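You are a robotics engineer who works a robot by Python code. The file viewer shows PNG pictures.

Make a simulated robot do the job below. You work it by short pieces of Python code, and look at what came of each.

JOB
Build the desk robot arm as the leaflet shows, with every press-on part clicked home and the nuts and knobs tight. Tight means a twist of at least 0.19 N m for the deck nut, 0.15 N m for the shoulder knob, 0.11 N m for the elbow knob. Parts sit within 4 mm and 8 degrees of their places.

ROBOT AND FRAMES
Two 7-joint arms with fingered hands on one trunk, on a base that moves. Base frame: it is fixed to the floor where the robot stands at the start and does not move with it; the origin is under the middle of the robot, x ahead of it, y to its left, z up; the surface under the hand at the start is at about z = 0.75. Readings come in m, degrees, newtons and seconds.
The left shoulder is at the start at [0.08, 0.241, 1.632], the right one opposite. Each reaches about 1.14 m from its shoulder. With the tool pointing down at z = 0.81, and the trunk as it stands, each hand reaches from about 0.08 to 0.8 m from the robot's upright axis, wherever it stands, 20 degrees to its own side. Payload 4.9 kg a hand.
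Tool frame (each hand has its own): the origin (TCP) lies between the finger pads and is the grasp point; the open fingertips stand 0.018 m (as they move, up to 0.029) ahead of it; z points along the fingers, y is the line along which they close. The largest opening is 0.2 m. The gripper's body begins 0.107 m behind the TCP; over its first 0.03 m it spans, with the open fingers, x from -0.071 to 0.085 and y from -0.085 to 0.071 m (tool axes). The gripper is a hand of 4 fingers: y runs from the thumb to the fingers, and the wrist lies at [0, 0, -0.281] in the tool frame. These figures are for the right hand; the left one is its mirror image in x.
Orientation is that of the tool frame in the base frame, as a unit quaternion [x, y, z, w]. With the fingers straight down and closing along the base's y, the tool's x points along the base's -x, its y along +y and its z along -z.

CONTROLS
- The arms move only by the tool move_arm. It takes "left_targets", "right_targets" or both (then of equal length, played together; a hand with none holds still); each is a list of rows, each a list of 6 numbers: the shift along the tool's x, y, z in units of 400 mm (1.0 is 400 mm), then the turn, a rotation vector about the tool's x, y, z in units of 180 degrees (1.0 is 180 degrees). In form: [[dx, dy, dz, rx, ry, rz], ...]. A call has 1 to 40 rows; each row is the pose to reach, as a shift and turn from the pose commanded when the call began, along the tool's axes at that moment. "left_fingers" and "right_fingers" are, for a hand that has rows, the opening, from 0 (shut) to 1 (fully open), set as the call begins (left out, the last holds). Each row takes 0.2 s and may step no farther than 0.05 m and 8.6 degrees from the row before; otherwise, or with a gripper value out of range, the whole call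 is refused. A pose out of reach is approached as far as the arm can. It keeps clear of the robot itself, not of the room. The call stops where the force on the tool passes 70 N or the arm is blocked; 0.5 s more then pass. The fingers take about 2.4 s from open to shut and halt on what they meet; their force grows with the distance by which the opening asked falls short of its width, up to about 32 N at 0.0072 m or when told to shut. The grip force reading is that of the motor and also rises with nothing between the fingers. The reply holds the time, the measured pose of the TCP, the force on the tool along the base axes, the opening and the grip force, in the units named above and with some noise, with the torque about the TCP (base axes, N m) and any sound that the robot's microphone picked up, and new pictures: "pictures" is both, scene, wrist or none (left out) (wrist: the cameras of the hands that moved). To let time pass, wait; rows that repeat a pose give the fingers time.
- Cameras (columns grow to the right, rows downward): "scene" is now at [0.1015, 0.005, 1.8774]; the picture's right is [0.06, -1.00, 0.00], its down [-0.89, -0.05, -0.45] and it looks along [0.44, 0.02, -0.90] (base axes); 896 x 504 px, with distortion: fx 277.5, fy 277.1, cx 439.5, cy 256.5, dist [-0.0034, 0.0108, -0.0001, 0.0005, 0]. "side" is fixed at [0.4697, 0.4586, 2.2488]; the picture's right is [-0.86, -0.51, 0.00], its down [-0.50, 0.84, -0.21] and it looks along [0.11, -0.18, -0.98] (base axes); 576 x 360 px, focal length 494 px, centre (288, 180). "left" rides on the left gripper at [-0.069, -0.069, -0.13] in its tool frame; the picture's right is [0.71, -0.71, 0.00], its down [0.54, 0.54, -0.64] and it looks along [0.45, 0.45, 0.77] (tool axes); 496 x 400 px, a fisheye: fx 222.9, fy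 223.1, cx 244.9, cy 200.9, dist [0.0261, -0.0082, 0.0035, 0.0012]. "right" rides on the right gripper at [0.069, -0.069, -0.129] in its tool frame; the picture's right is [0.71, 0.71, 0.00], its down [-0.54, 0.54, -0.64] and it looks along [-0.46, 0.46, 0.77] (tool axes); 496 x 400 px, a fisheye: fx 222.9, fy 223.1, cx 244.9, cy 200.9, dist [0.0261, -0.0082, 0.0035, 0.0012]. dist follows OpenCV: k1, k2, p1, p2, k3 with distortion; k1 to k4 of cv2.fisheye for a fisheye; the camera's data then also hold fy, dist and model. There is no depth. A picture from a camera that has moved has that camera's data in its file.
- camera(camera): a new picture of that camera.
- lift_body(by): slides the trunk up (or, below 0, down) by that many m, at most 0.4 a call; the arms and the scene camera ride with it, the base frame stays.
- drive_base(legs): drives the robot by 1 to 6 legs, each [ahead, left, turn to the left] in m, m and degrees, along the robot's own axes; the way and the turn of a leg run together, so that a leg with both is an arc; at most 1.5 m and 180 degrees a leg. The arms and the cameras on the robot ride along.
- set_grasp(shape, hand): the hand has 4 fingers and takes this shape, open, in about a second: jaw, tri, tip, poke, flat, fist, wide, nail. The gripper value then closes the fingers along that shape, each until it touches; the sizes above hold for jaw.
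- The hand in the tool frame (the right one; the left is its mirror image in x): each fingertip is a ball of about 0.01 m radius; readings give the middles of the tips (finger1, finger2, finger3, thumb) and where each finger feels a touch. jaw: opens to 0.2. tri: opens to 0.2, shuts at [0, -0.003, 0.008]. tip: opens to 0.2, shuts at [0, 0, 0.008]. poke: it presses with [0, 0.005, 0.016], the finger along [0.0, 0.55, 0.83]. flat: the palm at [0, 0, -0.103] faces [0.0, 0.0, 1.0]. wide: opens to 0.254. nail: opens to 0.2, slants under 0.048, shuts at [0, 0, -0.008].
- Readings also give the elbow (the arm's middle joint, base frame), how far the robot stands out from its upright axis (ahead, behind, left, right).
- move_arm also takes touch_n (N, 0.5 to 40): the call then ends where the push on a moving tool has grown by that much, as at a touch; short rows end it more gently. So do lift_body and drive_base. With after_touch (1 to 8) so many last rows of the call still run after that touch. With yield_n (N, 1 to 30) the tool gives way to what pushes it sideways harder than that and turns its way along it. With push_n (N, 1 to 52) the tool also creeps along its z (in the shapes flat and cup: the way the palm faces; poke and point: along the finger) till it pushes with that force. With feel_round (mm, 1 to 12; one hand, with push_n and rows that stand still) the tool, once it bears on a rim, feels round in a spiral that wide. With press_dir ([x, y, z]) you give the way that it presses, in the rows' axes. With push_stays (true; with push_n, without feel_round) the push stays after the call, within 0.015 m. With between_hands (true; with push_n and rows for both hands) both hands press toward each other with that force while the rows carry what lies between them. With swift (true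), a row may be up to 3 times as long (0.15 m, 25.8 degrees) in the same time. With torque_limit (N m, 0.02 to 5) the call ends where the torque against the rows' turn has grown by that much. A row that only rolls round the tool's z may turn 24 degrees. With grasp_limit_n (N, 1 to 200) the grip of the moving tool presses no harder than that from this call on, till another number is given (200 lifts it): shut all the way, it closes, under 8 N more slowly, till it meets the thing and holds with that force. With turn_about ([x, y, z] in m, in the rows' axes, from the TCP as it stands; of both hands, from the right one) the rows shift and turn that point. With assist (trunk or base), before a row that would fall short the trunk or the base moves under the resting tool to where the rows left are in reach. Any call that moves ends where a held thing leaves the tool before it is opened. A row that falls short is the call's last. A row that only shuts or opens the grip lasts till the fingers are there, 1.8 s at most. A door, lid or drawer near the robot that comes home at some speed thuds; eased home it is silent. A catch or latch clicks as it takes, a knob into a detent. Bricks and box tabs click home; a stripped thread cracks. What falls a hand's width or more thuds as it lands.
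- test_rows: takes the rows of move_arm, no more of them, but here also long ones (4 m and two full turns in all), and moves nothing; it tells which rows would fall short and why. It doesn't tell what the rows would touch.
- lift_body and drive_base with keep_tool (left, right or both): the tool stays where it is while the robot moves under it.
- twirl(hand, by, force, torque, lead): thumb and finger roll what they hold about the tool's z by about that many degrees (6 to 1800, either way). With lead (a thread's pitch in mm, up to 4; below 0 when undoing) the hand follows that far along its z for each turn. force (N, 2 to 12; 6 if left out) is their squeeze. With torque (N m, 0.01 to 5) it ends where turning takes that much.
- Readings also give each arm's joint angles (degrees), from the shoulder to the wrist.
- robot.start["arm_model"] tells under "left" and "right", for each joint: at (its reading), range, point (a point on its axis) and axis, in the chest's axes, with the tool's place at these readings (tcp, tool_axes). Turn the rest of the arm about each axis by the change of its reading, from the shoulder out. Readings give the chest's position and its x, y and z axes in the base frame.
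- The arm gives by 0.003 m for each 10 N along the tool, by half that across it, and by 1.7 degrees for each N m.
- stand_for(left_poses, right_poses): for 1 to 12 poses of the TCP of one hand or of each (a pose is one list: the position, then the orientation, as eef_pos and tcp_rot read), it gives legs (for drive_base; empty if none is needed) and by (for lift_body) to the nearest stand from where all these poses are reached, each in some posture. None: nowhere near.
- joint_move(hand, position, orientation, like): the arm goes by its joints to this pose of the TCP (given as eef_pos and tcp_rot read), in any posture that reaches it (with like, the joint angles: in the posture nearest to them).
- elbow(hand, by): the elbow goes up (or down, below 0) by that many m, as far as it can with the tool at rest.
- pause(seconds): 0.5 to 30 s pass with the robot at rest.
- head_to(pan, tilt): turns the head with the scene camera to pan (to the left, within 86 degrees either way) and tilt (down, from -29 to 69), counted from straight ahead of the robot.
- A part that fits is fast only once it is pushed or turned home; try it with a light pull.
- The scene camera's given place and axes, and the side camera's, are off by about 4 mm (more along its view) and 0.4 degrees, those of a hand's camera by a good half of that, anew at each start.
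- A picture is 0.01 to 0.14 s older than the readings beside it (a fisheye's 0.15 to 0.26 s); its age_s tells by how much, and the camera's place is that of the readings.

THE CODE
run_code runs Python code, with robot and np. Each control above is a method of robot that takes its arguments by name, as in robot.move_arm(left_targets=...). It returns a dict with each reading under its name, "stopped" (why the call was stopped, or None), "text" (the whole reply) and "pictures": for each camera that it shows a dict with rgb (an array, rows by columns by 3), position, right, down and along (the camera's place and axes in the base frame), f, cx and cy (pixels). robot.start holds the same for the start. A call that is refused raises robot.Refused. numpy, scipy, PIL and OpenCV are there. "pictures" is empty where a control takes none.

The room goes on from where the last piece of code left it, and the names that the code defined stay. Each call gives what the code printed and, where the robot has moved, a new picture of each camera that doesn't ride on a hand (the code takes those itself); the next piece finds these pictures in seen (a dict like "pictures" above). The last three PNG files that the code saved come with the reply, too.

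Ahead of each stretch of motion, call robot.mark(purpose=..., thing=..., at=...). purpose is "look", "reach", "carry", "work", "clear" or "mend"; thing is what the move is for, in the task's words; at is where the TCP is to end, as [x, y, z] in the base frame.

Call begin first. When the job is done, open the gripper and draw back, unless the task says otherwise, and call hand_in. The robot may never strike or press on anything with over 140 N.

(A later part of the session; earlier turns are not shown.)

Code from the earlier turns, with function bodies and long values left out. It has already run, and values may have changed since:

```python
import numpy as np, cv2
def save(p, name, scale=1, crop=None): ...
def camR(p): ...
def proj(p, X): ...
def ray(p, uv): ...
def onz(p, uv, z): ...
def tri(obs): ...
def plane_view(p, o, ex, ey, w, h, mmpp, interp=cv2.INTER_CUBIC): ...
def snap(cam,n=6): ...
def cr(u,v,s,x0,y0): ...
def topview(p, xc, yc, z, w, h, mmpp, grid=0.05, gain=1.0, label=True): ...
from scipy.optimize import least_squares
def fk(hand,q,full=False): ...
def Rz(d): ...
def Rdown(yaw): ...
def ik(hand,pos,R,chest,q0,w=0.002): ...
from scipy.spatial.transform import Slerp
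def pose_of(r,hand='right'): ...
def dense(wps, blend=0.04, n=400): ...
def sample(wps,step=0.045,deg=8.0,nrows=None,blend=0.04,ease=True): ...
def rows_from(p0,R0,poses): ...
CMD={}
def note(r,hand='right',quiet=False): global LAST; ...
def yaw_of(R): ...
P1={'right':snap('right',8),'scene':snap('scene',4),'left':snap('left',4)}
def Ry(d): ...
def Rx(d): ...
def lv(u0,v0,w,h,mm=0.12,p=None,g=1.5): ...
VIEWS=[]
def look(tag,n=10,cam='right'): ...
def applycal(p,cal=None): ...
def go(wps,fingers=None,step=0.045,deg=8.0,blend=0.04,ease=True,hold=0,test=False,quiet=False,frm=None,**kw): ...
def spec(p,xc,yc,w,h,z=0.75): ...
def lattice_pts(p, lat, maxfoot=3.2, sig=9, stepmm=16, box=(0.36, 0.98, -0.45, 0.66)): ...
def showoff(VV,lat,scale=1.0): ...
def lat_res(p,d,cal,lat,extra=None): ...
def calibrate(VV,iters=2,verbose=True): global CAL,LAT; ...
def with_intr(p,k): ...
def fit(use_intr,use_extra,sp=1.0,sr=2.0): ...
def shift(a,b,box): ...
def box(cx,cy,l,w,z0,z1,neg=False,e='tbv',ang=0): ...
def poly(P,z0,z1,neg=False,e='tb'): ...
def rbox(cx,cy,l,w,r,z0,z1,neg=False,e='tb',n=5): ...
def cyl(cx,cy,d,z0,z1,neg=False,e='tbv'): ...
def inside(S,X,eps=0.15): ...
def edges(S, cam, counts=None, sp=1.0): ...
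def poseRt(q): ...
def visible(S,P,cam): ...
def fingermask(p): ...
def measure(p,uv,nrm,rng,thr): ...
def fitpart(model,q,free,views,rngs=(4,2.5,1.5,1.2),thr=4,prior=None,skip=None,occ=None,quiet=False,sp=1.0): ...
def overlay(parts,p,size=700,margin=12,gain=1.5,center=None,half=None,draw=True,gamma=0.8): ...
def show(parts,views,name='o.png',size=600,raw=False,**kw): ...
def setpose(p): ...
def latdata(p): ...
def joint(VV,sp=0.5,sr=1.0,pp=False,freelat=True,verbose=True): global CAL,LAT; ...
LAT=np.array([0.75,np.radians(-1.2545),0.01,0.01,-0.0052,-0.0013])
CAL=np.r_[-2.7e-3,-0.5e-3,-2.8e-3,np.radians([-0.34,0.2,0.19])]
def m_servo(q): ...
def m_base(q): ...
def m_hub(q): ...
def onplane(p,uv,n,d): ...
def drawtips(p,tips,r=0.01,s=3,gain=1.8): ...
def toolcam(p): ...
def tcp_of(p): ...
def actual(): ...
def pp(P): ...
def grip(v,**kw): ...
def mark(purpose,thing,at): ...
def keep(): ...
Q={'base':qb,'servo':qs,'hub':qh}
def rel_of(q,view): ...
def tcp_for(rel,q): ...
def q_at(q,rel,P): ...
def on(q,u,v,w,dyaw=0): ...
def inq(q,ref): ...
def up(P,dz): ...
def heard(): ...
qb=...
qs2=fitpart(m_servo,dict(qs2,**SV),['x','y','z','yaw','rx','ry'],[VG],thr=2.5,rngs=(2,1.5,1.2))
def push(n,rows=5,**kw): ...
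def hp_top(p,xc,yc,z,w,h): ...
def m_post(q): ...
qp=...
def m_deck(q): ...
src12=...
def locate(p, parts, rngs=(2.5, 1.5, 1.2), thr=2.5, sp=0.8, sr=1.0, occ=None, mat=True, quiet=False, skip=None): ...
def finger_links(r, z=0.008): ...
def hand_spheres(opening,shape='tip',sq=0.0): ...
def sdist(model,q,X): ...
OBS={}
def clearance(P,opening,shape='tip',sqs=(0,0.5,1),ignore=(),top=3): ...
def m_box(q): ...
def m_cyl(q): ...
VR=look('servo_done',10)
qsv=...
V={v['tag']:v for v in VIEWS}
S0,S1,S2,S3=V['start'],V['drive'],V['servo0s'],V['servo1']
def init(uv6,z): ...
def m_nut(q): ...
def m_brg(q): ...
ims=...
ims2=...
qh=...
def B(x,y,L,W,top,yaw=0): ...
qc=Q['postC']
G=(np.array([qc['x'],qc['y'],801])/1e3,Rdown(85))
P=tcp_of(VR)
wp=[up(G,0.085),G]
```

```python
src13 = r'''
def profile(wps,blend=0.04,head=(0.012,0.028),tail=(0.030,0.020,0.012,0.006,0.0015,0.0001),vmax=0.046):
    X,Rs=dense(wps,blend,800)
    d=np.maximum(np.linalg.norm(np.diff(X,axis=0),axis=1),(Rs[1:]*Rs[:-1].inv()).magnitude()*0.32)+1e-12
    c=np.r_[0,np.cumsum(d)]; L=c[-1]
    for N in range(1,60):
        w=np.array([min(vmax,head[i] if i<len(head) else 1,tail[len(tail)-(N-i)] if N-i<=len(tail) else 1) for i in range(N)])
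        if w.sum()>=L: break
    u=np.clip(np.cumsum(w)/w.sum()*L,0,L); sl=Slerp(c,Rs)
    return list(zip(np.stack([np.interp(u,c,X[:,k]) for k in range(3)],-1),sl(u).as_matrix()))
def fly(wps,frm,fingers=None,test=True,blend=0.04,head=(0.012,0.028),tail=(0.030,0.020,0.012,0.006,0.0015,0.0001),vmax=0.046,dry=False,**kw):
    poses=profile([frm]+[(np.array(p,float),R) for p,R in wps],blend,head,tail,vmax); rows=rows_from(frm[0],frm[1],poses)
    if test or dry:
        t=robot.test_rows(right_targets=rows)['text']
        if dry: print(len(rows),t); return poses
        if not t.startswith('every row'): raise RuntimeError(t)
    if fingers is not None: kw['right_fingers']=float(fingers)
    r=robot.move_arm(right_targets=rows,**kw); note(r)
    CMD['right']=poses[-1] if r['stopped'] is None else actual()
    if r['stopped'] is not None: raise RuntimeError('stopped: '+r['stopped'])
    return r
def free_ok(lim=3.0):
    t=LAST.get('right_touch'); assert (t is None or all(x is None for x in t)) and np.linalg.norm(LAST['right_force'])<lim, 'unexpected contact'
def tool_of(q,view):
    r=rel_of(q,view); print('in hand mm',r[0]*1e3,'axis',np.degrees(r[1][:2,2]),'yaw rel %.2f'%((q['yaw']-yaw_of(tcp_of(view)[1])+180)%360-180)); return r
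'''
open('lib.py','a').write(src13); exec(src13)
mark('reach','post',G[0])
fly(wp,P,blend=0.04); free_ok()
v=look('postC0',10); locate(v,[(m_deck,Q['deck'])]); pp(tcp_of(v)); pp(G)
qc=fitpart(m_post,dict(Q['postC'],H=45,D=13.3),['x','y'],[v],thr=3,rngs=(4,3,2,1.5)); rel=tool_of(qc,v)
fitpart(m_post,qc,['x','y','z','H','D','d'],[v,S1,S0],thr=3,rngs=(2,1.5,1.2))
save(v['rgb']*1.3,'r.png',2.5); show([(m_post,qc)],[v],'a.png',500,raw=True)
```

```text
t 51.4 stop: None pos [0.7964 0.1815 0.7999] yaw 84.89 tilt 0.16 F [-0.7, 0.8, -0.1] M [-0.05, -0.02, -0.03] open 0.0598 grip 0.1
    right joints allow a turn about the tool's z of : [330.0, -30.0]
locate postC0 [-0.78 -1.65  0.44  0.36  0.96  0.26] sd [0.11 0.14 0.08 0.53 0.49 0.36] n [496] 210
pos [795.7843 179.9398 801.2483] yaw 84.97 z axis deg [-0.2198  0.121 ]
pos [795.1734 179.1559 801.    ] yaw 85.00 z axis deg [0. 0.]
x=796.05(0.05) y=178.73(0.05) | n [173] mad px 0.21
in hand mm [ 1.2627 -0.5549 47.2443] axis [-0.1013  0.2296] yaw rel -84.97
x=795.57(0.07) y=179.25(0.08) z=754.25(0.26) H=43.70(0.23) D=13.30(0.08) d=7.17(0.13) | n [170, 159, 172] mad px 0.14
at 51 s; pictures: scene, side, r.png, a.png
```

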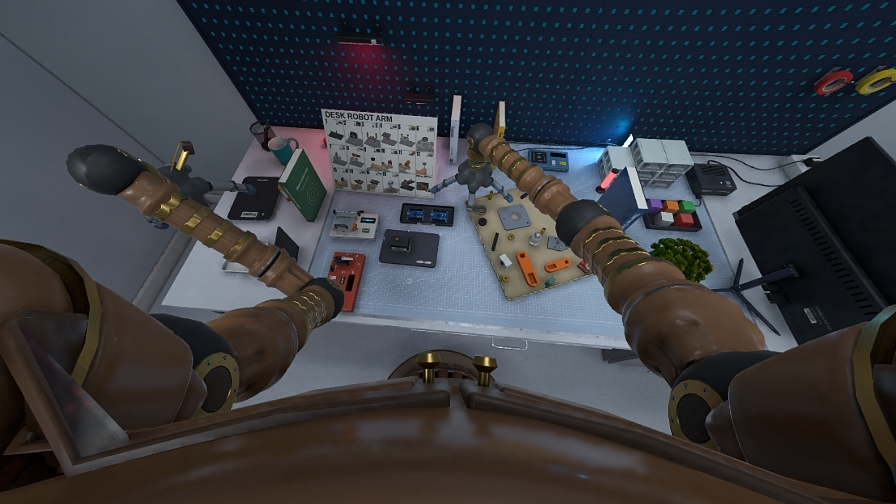

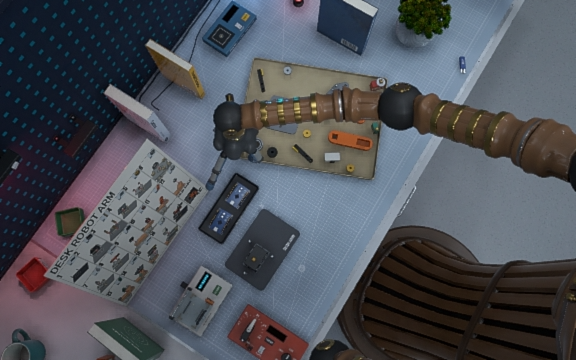

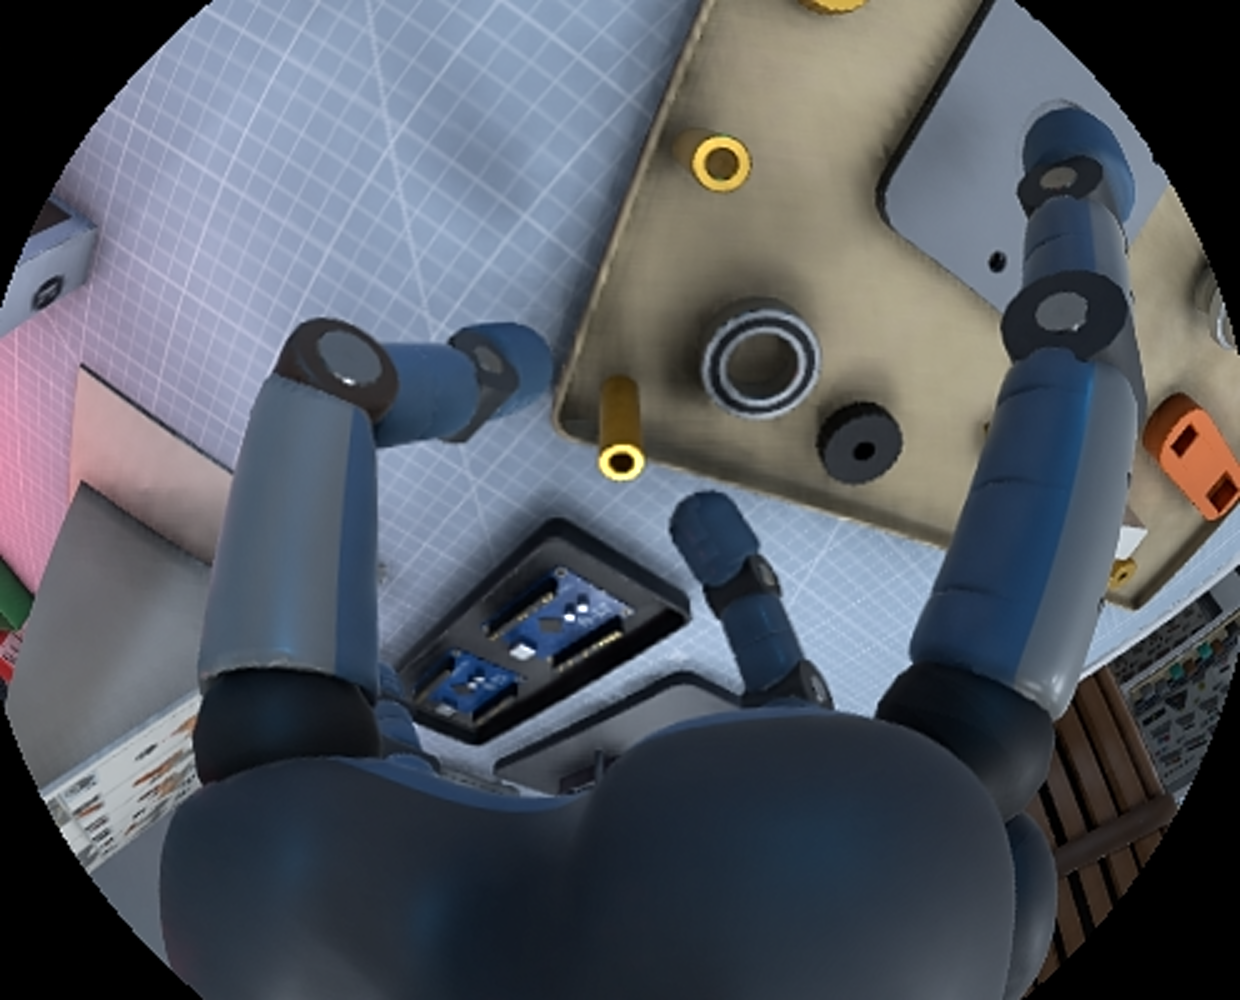

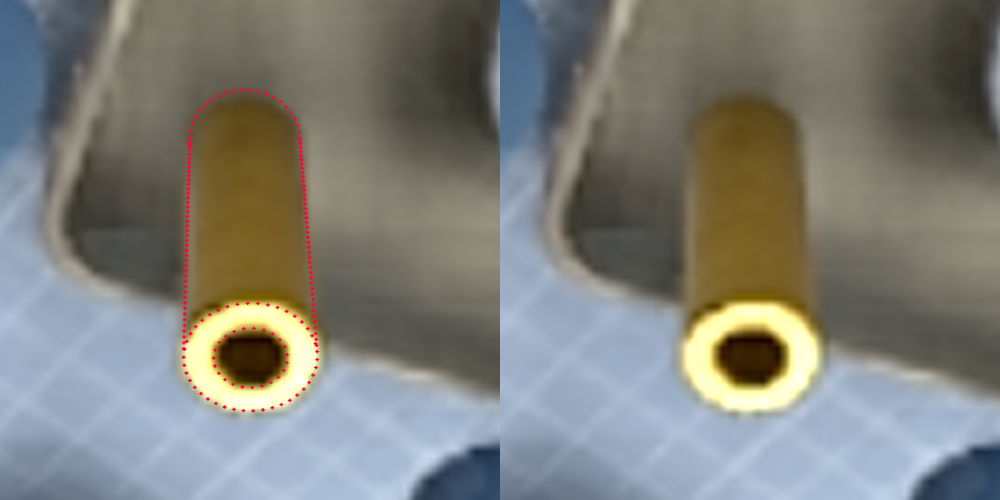

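```python
PD=dict(H=44,D=13.2,d=7.1)
qc=fitpart(m_post,dict(qc,**PD),['x','y'],[v],thr=3,rngs=(2,1.5,1.2)); Q['postC']=qc
Q['postB']=fitpart(m_post,dict(Q['postB'],**PD),['x','y'],[v,S1],thr=3,rngs=(2,1.5,1.2))
def pinch(P,target,limit,val=0.0,rows=1,**kw):
    rw=rows_from(P[0],P[1],[target]*rows)
    r=robot.move_arm(right_targets=rw,right_fingers=val,grasp_limit_n=limit,**kw); note(r); print('   tips',r['right_fingertips']); CMD['right']=target; return r
P=tcp_of(v); G=(np.array([qc['x'],qc['y'],800.3])/1e3,Rdown(85))
pinch(P,G,12)
v=look('postC1',10); locate(v,[(m_deck,Q['deck'])]); pp(tcp_of(v))
q1=fitpart(m_post,dict(qc,rx=0,ry=0),['x','y'],[v],thr=3,rngs=(3,2,1.5)); rel=tool_of(q1,v)
show([(m_post,q1)],[v],'a.png',600,raw=True,margin=25)
```

```text
x=795.58(0.05) y=179.21(0.05) | n [168] mad px 0.20
x=833.65(0.05) y=99.13(0.05) | n [166, 160] mad px 0.15
t 52.1 stop: None pos [0.7966 0.1799 0.7999] yaw 84.89 tilt 0.16 F [0.4, -0.4, -0.1] M [-0.02, -0.06, 0.01] open 0.0455 grip 0.0
    right joints allow a turn about the tool's z of : [330.0, -30.0]
   tips [[0.1461, -0.0003, -0.0144], [-0.0004, 0.033, 0.0085], [-0.1467, -0.0002, -0.0134], [0.0001, -0.0313, 0.0081]]
locate postC1 [ 0.93 -1.5   0.17  0.4   0.99  0.3 ] sd [0.11 0.14 0.08 0.56 0.49 0.36] n [488] 210
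pos [796.1378 179.1534 799.4645] yaw 84.98 z axis deg [-0.1659  0.1485]
x=795.56(0.05) y=179.14(0.05) | n [170] mad px 0.21
in hand mm [ 0.1676  0.4318 45.4658] axis [-0.1334  0.1783] yaw rel -84.98
at 52 s; pictures: scene, side, a.png
```

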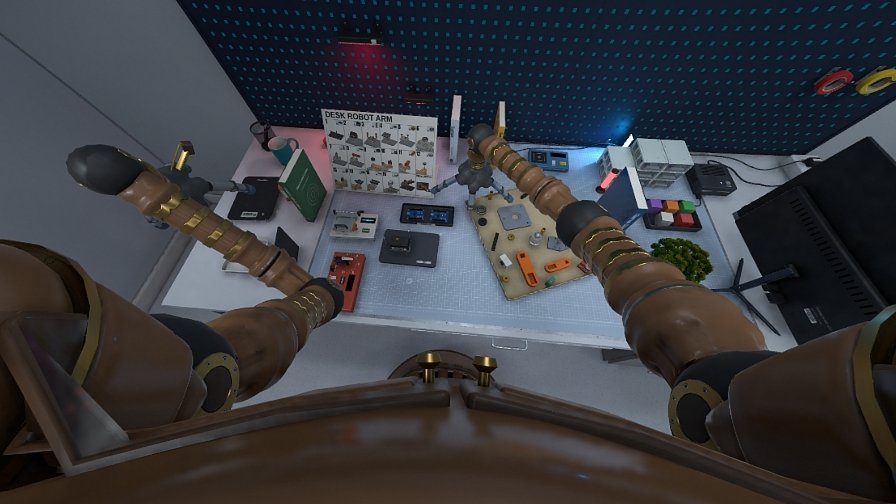

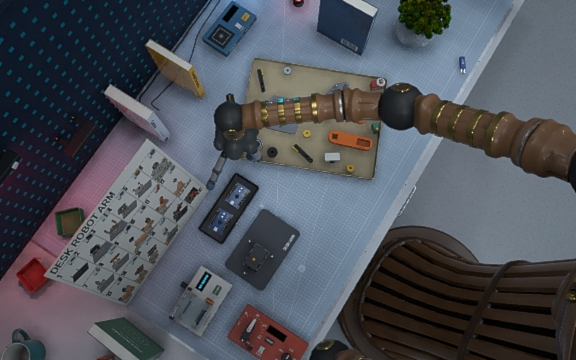

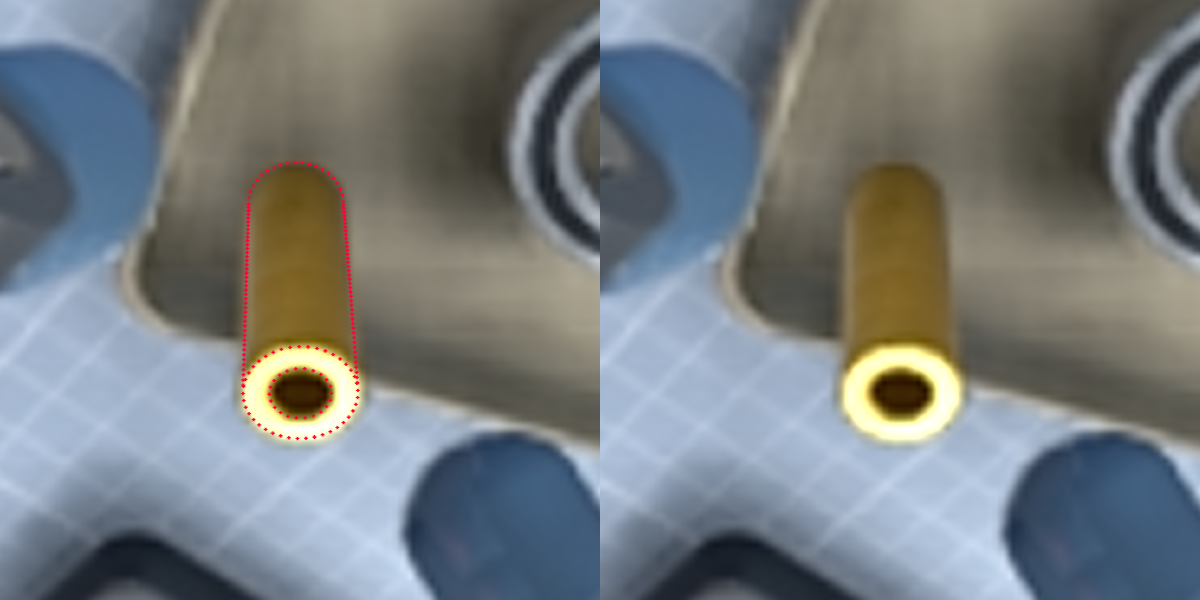

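```python
grip(0,grasp_limit_n=12)
v=look('postC2',10); locate(v,[(m_deck,Q['deck'])]); pp(tcp_of(v))
q1=fitpart(m_post,dict(qc,rx=0,ry=0),['x','y'],[v],thr=3,rngs=(3,2,1.5)); rel=tool_of(q1,v)
show([(m_post,q1)],[v],'a.png',600,raw=True,margin=25)
```

```text
t 53.8 stop: None pos [0.7968 0.1798 0.7997] yaw 84.89 tilt 0.16 F [0.5, -0.5, -0.4] M [-0.02, -0.01, 0.01] open 0.0091 grip 12.1
    left_mean force : [0.15, 0.11, -0.08]
    right_mean force : [0.24, -0.11, 0.58]
    right_touch : [None, [0.0007, 0.0072, 0.0076], None, [0.0006, -0.008, 0.0077]]
    right joints allow a turn about the tool's z of : [330.0, -30.0]
   tips [[0.1357, -0.0001, -0.0066], [0.0013, 0.014, 0.0075], [-0.136, -0.0002, -0.0061], [-0.0003, -0.0145, 0.007]]
locate postC2 [ 0.19 -1.44  0.47  0.67  1.14  0.51] sd [0.1  0.14 0.08 0.52 0.49 0.35] n [465] 243
pos [795.7349 179.1232 799.5143] yaw 84.99 z axis deg [-0.1771  0.1146]
x=795.76(0.08) y=179.25(0.06) | n [102] mad px 0.22
in hand mm [-0.0525 -0.1603 45.5142] axis [-0.0987  0.1865] yaw rel -84.99
at 54 s; pictures: scene, side, a.png
```

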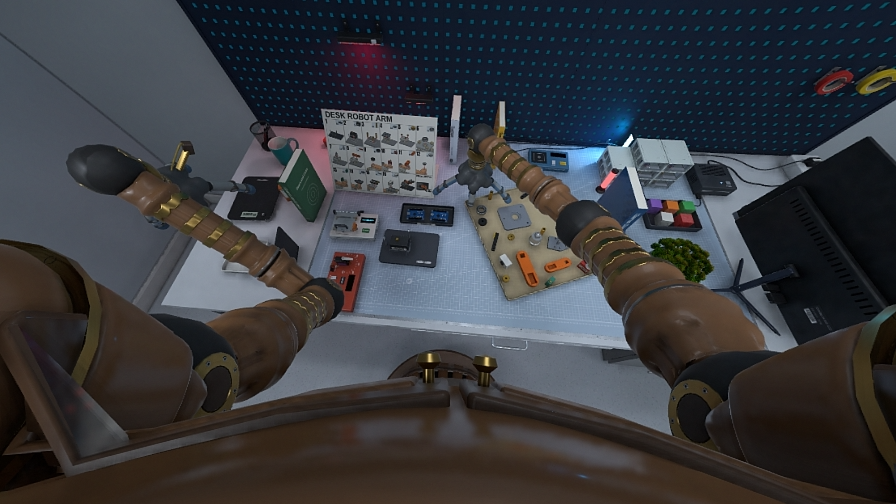

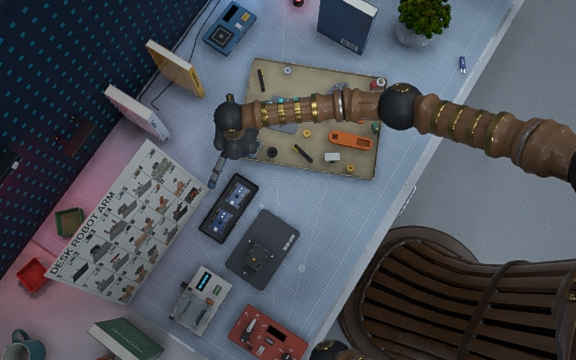

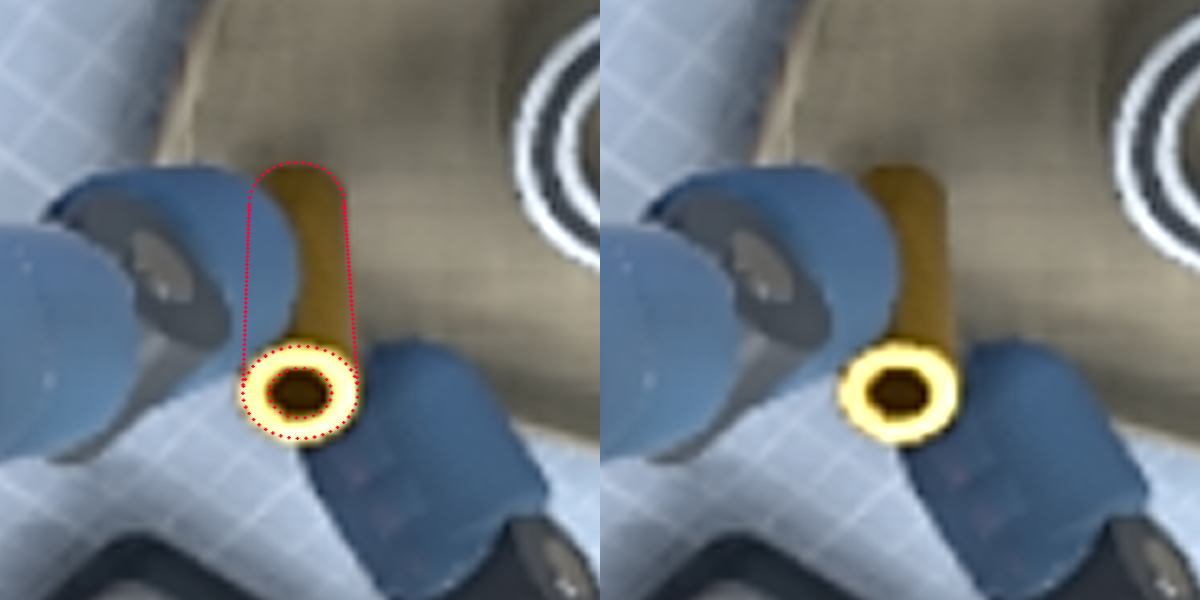

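```python
OBS.pop('postC'); keep()
STUD={1:(46,0),2:(-36,39),3:(-36,-39)}
def post_target(rel,k,w,yaw):
    q=on(qb,*STUD[k],w); R=Rdown(yaw); return (np.array([q['x'],q['y'],q['z']])/1e3-R@rel[0],R)
P=tcp_of(v); T=post_target(rel,1,62+5,85); pp(T)
print(clearance(post_target(rel,1,0,85),0.01,sqs=(0,.4),top=5),clearance(post_target(rel,1,0,85),0.035,sqs=(0,),top=5))
mark('carry','post',T[0])
fly([(np.r_[P[0][:2],0.892],P[1]),(np.r_[T[0][:2],0.895],T[1]),T],P)
v=look('postC3',10); qa=q_at(q1,rel,tcp_of(v))
locate(v,[(m_base,qb),(m_servo,qsv)],occ=[(m_post,qa)],skip=lambda pi,i:pi==1 and i[:2]==(0,'b')); pp(tcp_of(v))
qa=q_at(q1,rel,tcp_of(v)); qf=fitpart(m_post,qa,['x','y','rx','ry'],[v],thr=3,rngs=(2,1.5,1.2),prior=dict(x=1,y=1,rx=1.5,ry=1.5))
print(inq(qa,qb),inq(qf,qb))
save(np.hstack([overlay([(m_base,qb),(m_post,qa)],v,750,center=(250,140),half=70,gain=2.0,draw=d) for d in (1,0)]),'a.png')
```

```text
pos [588.7391 487.778  872.6446] yaw 85.00 z axis deg [0. 0.]
[('base', (1.5, 4)), ('clamp', (6.7, 3)), ('servo', (8.4, 4)), ('grey', (20.9, 3)), ('flash', (37.6, 3))] [('clamp', (6.7, 3)), ('servo', (10.3, 4)), ('base', (14.0, 4)), ('grey', (30.2, 3)), ('flash', (50.6, 3))]
t 57.2 stop: None pos [0.5885 0.4891 0.8722] yaw 85.38 tilt 0.00 F [-0.3, 0.3, -0.7] M [0.01, -0.02, 0.01] open 0.0091 grip 12.1
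    right_touch : [None, [-0.0003, 0.0071, 0.0084], None, [0.0005, -0.0067, 0.0084]]
    right joints allow a turn about the tool's z of : [310.0, -70.0]
locate postC3 [-0.71 -2.09  1.04 -0.11  1.47 -0.78] sd [0.13 0.13 0.07 0.51 0.35 0.23] n [1100, 296] 360
pos [586.421  486.7596 873.0116] yaw 85.44 z axis deg [-0.0482 -0.0664]
x=586.20(0.13) y=487.06(0.11) rx=-0.28(0.18) ry=0.39(0.21) | n [103] mad px 0.16
[ 44.805    2.2959  67.3668 -86.4658] [ 45.0985   2.658   67.3668 -86.4658]
at 57 s; pictures: scene, side, a.png
```

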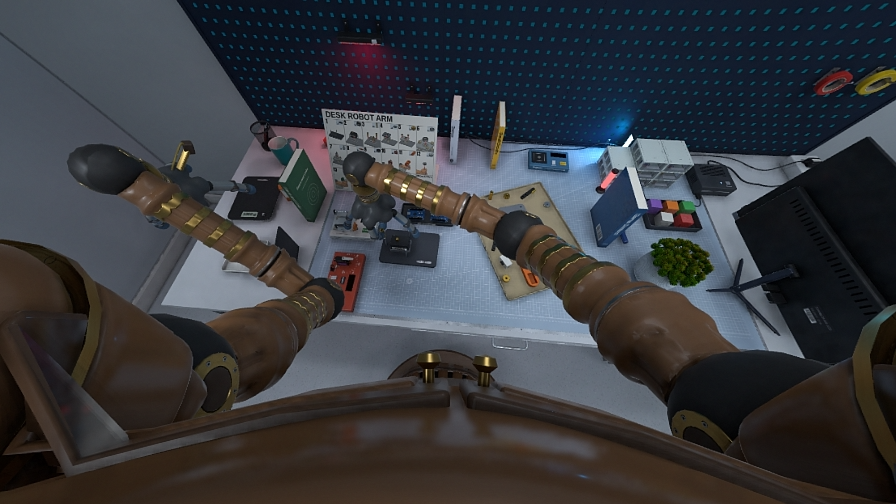

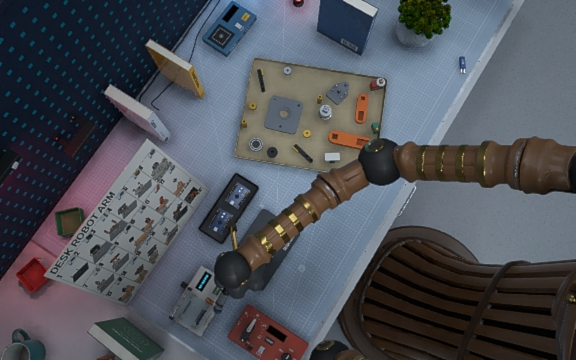

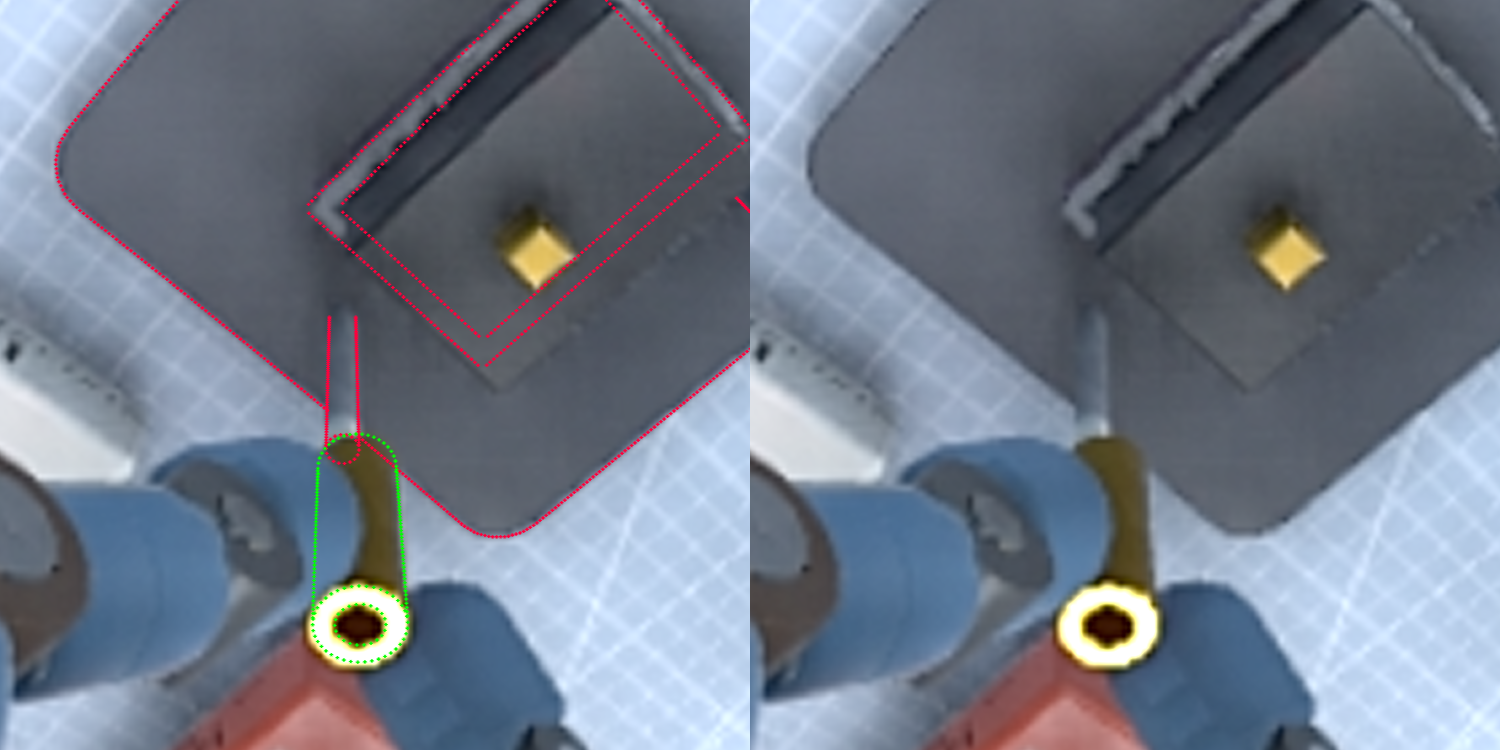

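```python
OBS['clamp']=B(660,655,80,95,805)
def slide(wps,frm,touch,step=0.005,settle=2,**kw):
    # first waypoint: small correction, given time to settle; then on at the guard's pace
    poses=sample([frm,wps[0]],0.003,3.0,ease=False)+[(wps[0][0]-[0,0,0.0002*(i+1)],wps[0][1]) for i in range(settle-1)]
    poses+=sample([poses[-1]]+list(wps[1:]),step,3.0,ease=False,blend=0.001)
    r=robot.move_arm(right_targets=rows_from(frm[0],frm[1],poses),touch_n=touch,**kw); note(r); CMD['right']=actual() if r['stopped'] else poses[-1]; return r
P=tcp_of(v)
relm=(rel[0]+0.4*(rel_of(qf,v)[0]-rel[0]),rel[1])
T=post_target(relm,1,0,89); pp(T)
mark('carry','post',T[0])
slide([up(T,0.0655),up(T,-0.0005)],P,3.5); pp(actual())
```

```text
pos [588.888  487.6505 805.6446] yaw 89.00 z axis deg [0. 0.]
t 61.3 stop: stopped in row 17 (right hand): the force on the tool changed by as much as was asked; the commanded pose now lies on the row's line, as far along as the tool got pos [0.5897 0.4877 0.8068] yaw 88.70 tilt 0.36 F [-0.2, -0.7, 3.3] M [0.02, -0.01, -0.01] open 0.0091 grip 12.2
    right_touch : [None, [0.0013, 0.0073, 0.0087], None, [-0.0002, -0.0071, 0.008]]
    right joints allow a turn about the tool's z of : [310.0, -70.0]
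    stopped in row 17 (right hand) : the force on the tool changed by as much as was asked; the commanded pose now lies on the row's line, as far along as the tool got
pos [588.1579 488.3995 806.7243] yaw 88.71 z axis deg [0.3432 0.0232]
at 61 s; pictures: scene, side
```

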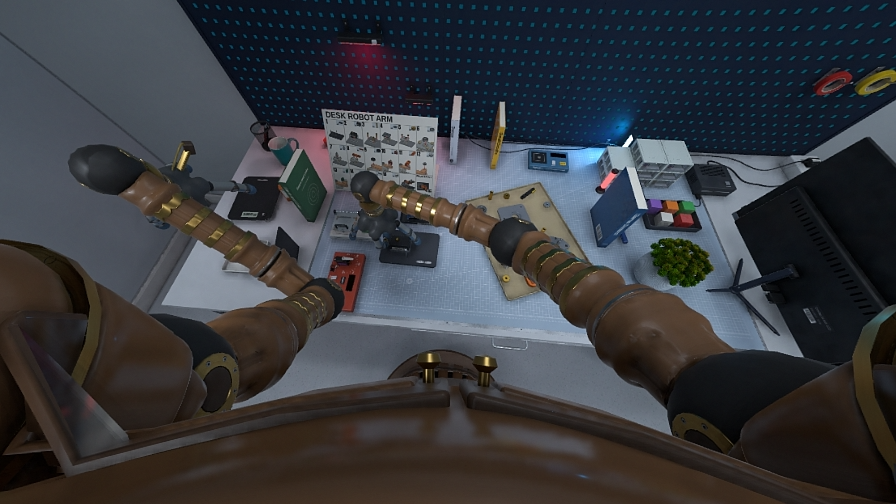

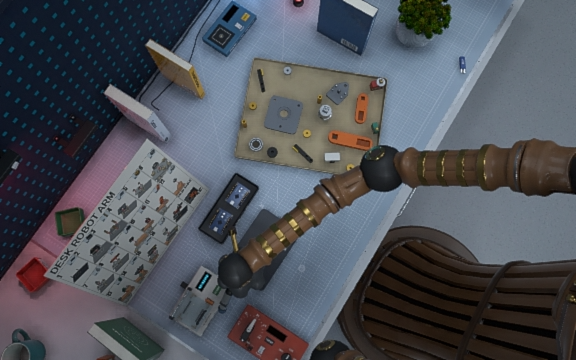

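```python
def release(val,dz,thing,first=None,side=(0,0),**kw):
    P=actual(); T=(P[0]+[side[0],side[1],dz],P[1]); mark('clear',thing,T[0])
    wps=[P,T] if side==(0,0) else [P,up(P,dz*0.7),T]
    poses=[P]+profile(wps,head=(0.008,0.02),tail=(0.02,0.004))
    r=robot.move_arm(right_targets=rows_from(P[0],P[1],poses),right_fingers=float(val),**kw); note(r); CMD['right']=poses[-1]; return r
release(0.22,0.08,'post'); free_ok()
Q['p1']=dict(PD,**on(qb,46,0,0)); OBS['p1']=(m_post,Q['p1'])
v=look('p1done',6); v['static']=False; locate(v,[(m_base,qb),(m_post,Q['p1'])],occ=[(m_servo,qsv)])
show([(m_base,qb),(m_post,Q['p1'])],[v],'a.png',600,raw=True,center=(250,140),half=70,gain=2)
qc=Q['postB']; G=(np.array([qc['x'],qc['y'],800.3])/1e3,Rdown(40))
print(clearance(G,0.044,sqs=(0,)),clearance(G,0.012,sqs=(0.4,),ignore=['postB']))
mark('reach','post',G[0])
fly([up(G,0.085),G],tcp_of(v)); free_ok()
v=look('postB0',10); locate(v,[(m_deck,Q['deck'])]); pp(tcp_of(v)); pp(G)
qc=fitpart(m_post,Q['postB'],['x','y'],[v],thr=3,rngs=(4,3,2,1.5)); rel=tool_of(qc,v)
show([(m_post,qc)],[v],'b.png',500,raw=True,margin=25)
```

```text
t 64.0 stop: None pos [0.5891 0.4875 0.8883] yaw 88.70 tilt 0.51 F [0.3, -0.4, 0.4] M [-0.01, 0.01, 0.01] open 0.0432 grip 0.1
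    right joints allow a turn about the tool's z of : [310.0, -70.0]
locate p1done [-1.43 -1.58  0.95 -0.57 -2.57 -0.37] sd [0.15 0.18 0.09 0.63 0.4  0.27] n [1117, 156] 355
[('postB', (14.7, 4)), ('brg', (27.2, 2)), ('nutB', (29.2, 4))] [('deck', (31.5, 1)), ('brg', (36.2, 2)), ('nutB', (37.2, 4))]
t 68.4 stop: None pos [0.8358 0.1025 0.7993] yaw 40.13 tilt 0.26 F [-0.2, 0.2, -0.2] M [0.0, 0.02, -0.01] open 0.0432 grip 0.1
    right joints allow a turn about the tool's z of : [290.0, -70.0]
locate postB0 [-0.96 -1.14  1.    0.69  0.72  0.63] sd [0.09 0.1  0.09 0.43 0.39 0.18] n [702] 313
pos [836.1858 101.7668 799.2853] yaw 40.22 z axis deg [-0.2396 -0.1069]
pos [833.6534  99.1302 800.3   ] yaw 40.00 z axis deg [0. 0.]
x=833.61(0.05) y=99.17(0.08) | n [170] mad px 0.32
in hand mm [ 3.4423 -0.3768 45.3004] axis [0.252  0.0731] yaw rel -40.22
at 68 s; pictures: scene, side, a.png, b.png
```

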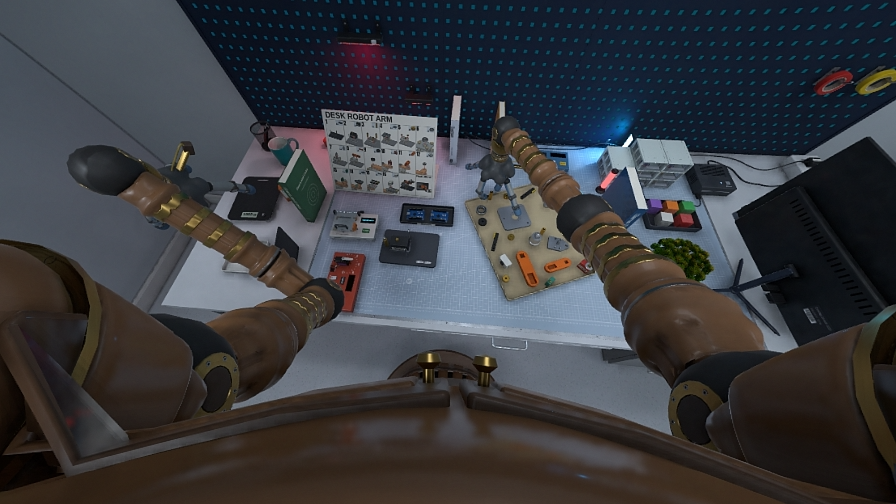

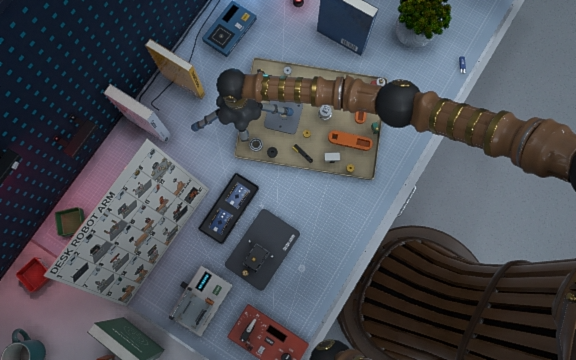

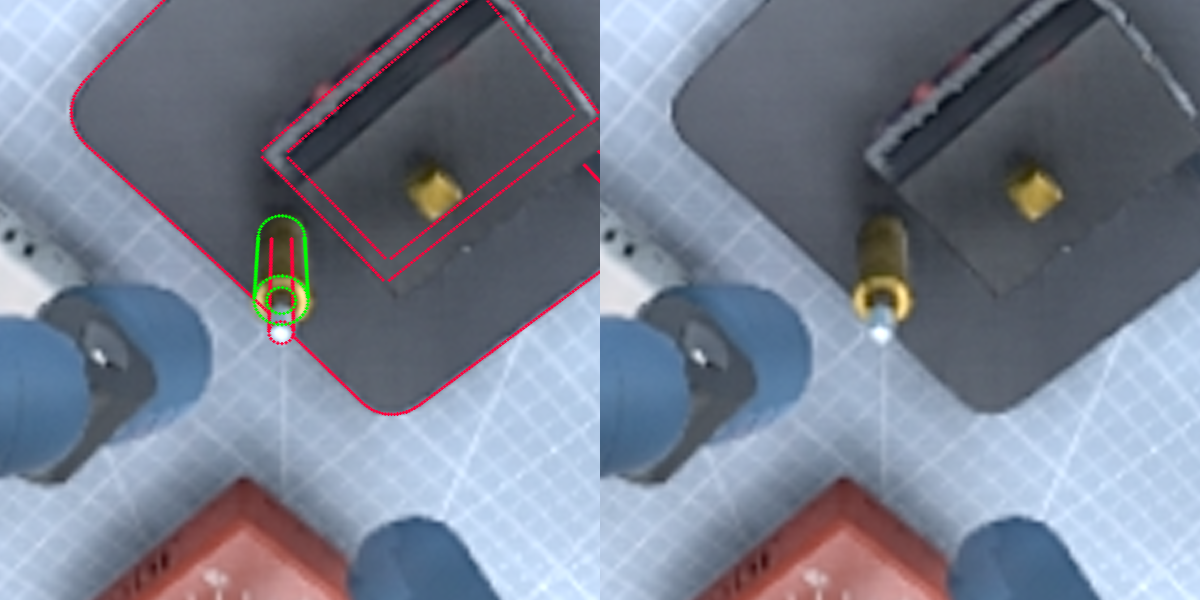

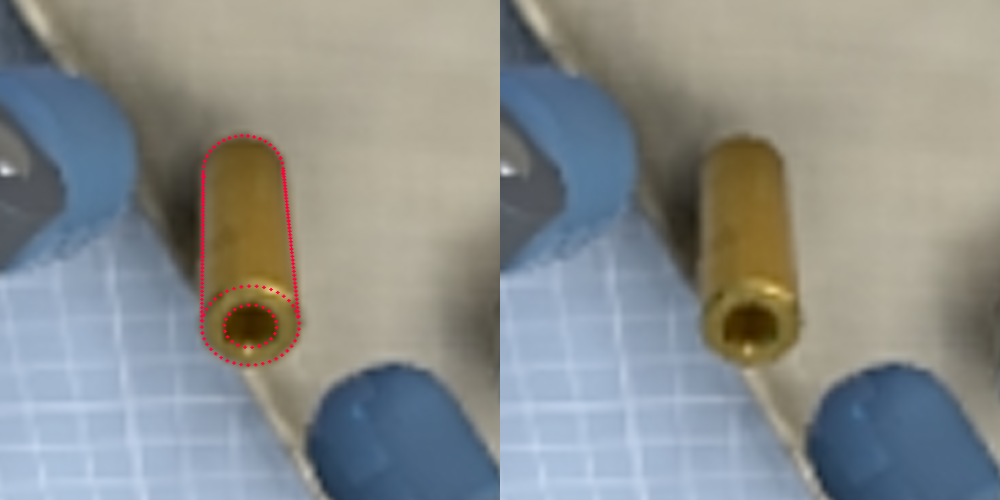

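```python
def pinch(P,target,limit,val=0.0,**kw):
    rw=rows_from(P[0],P[1],[target]*2)
    r=robot.move_arm(right_targets=rw,right_fingers=val,grasp_limit_n=limit,**kw); note(r); CMD['right']=target
    if r['stopped'] is None and r['right_grip_force']<0.85*min(limit,31): r=grip(val)
    print('   tips',r['right_fingertips']); return r
G=(np.array([qc['x'],qc['y'],800.0])/1e3,Rdown(40))
pinch(tcp_of(v),G,12)
v=look('postB1',10); locate(v,[(m_deck,Q['deck'])]); pp(tcp_of(v))
q1=fitpart(m_post,dict(qc,rx=0,ry=0),['x','y'],[v],thr=3,rngs=(3,2,1.5)); rel=tool_of(q1,v)
show([(m_post,q1)],[v],'b.png',500,raw=True,margin=25)
OBS.pop('postB')
for k in(2,3):
  for yw in(0,10,20): print(k,yw,clearance(post_target(rel,k,0,yw),0.01,sqs=(0,.4),ignore=['base']),clearance(post_target(rel,k,0,yw),0.04,sqs=(0,)))
```

```text
t 69.3 stop: None pos [0.8336 0.1    0.8005] yaw 40.13 tilt 0.23 F [0.6, 1.0, 0.7] M [-0.01, -0.01, -0.01] open 0.0201 grip 0.1
    right joints allow a turn about the tool's z of : [290.0, -70.0]
t 70.0 stop: None pos [0.8333 0.0998 0.8006] yaw 40.13 tilt 0.23 F [0.2, 0.1, -0.1] M [-0.01, -0.02, 0.03] open 0.0104 grip 12.0
    left_mean force : [-0.02, 0.13, 0.23]
    right_mean force : [0.22, 0.75, 0.2]
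    right_touch : [None, [0.0011, 0.0072, 0.008], None, [0.0013, -0.0073, 0.008]]
    right joints allow a turn about the tool's z of : [290.0, -70.0]
   tips [[0.1423, 0.0007, -0.0095], [0.0012, 0.0139, 0.0087], [-0.1415, -0.0001, -0.0103], [-0.0002, -0.0139, 0.0081]]
   tips [[0.1423, 0.0007, -0.0095], [0.0012, 0.0139, 0.0087], [-0.1415, -0.0001, -0.0103], [-0.0002, -0.0139, 0.0081]]
locate postB1 [-0.64  0.59  1.59  0.06  0.26  0.94] sd [0.09 0.1  0.09 0.43 0.4  0.18] n [718] 291
pos [833.8176  99.3796 800.662 ] yaw 40.24 z axis deg [-0.2207 -0.1149]
x=833.34(0.04) y=99.23(0.07) | n [102] mad px 0.14
in hand mm [ 0.2666  0.1519 46.6637] axis [0.2427 0.0549] yaw rel -40.24
2 0 [('servo', (7.8, 2)), ('boards', (27.0, 3)), ('p1', (41.8, 2))] [('servo', (8.6, 2)), ('base', (16.6, 2)), ('boards', (35.3, 3))]
2 10 [('servo', (8.6, 4)), ('boards', (27.6, 3)), ('p1', (47.8, 2))] [('servo', (14.1, 2)), ('base', (16.6, 2)), ('boards', (35.3, 3))]
2 20 [('servo', (5.9, 4)), ('boards', (29.8, 3)), ('p1', (54.1, 2))] [('servo', (15.3, 4)), ('base', (16.5, 2)), ('boards', (35.8, 3))]
3 0 [('servo', (6.4, 2)), ('boards', (25.8, 3)), ('p1', (38.8, 2))] [('servo', (5.6, 2)), ('base', (16.2, 2)), ('p1', (34.0, 2))]
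3 10 [('servo', (2.9, 2)), ('boards', (25.8, 3)), ('p1', (34.6, 2))] [('servo', (-0.2, 2)), ('base', (14.2, 2)), ('p1', (29.3, 2))]
3 20 [('servo', (-0.4, 2)), ('boards', (25.8, 3)), ('p1', (32.7, 2))] [('servo', (-5.7, 2)), ('base', (13.3, 2)), ('p1', (27.1, 2))]
at 70 s; pictures: scene, side, b.png
```

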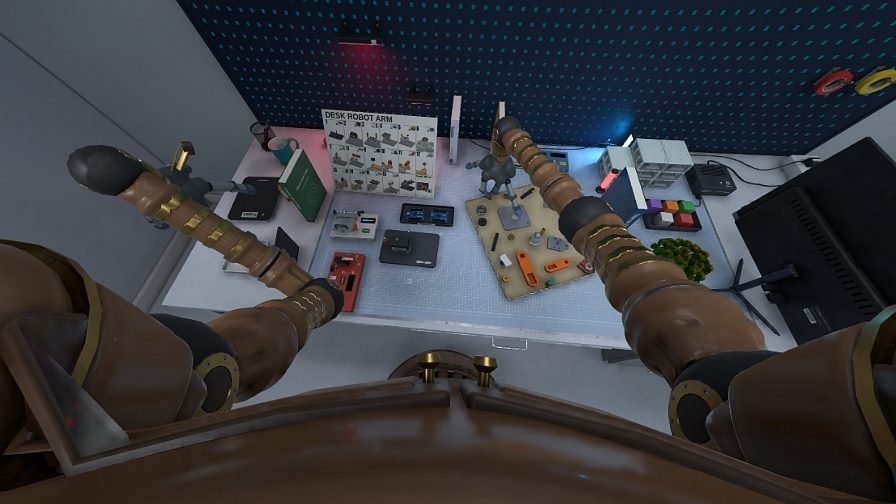

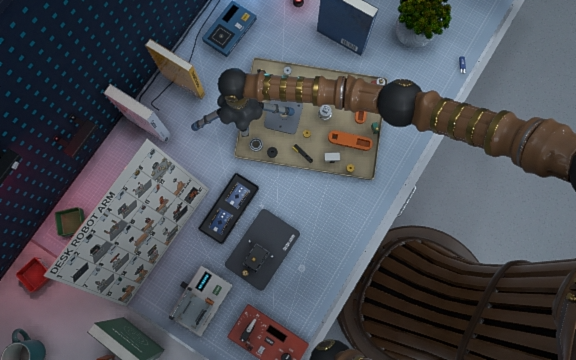

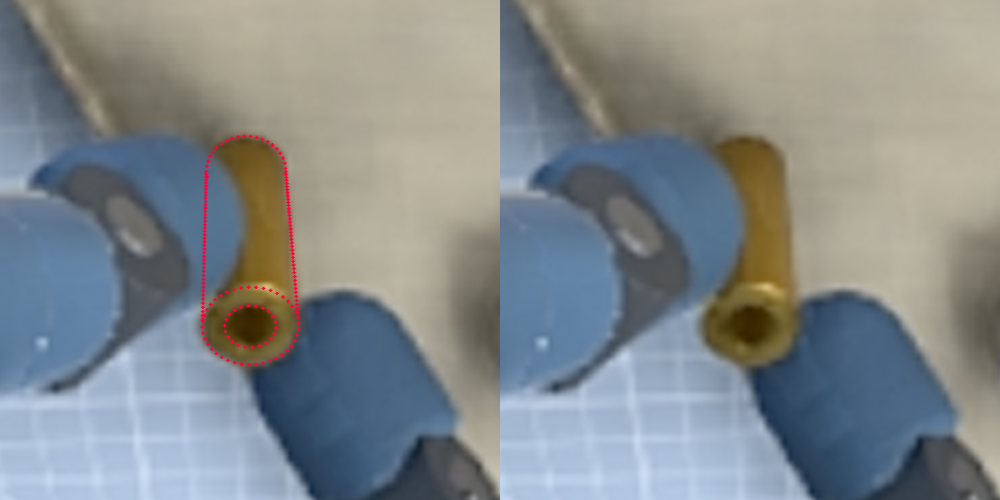

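```python
FF=np.array([0.0022,0.0015,0])   # the hand lands this much short when it goes from the tray to the base
def carry_post(v,q1,rel,k,yaw,tag):
    P=tcp_of(v); T=post_target(rel,k,62+5,yaw); mark('carry','post',T[0]); Tf=(T[0]+FF,T[1])
    fly([(np.r_[P[0][:2],0.895],P[1]),(np.r_[Tf[0][:2],0.897],T[1]),Tf],P)
    v=look(tag,10); qa=q_at(q1,rel,tcp_of(v))
    parts=[(m_base,qb),(m_servo,qsv)]+[(m_post,Q[n]) for n in('p1','p2') if n in Q]
    locate(v,parts,occ=[(m_post,qa)],skip=lambda pi,i:pi==1 and i[:2]==(0,'b')); pp(tcp_of(v)); pp(T)
    qa=q_at(q1,rel,tcp_of(v)); qf=fitpart(m_post,qa,['x','y','rx','ry'],[v],thr=3,rngs=(2,1.5,1.2),prior=dict(x=1,y=1,rx=1.5,ry=1.5))
    print(inq(qa,qb),inq(qf,qb))
    save(np.hstack([overlay([(m_base,qb),(m_post,qa)],v,750,center=(250,140),half=70,gain=2.0,draw=d) for d in (1,0)]),'a.png')
    return v,qa,qf
v,qa,qf=carry_post(v,q1,rel,2,8,'postB2')
```

```text
t 73.7 stop: None pos [0.5486 0.4111 0.872 ] yaw 7.68 tilt 0.46 F [-0.5, 1.1, -0.7] M [0.0, 0.01, 0.02] open 0.0106 grip 11.5
    right_touch : [None, [0.0016, 0.0077, 0.0083], None, [0.0009, -0.0073, 0.0071]]
    right joints allow a turn about the tool's z of : [230.0, -160.0]
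locate postB2 [-0.78 -0.33 -0.75  0.38 -0.12  1.59] sd [0.11 0.13 0.11 0.43 0.33 0.29] n [878, 116] 503
pos [547.2852 410.4621 872.6617] yaw 7.75 z axis deg [0.34   0.1133]
pos [545.84   407.9163 873.7941] yaw 8.00 z axis deg [0. 0.]
x=547.18(0.10) y=411.15(0.15) rx=0.53(0.26) ry=-0.26(0.20) | n [91] mad px 0.21
[ -33.2719   37.4216   65.8671 -119.4105] [ -32.8005   37.5438   65.8671 -119.4105]
at 74 s; pictures: scene, side, a.png
```

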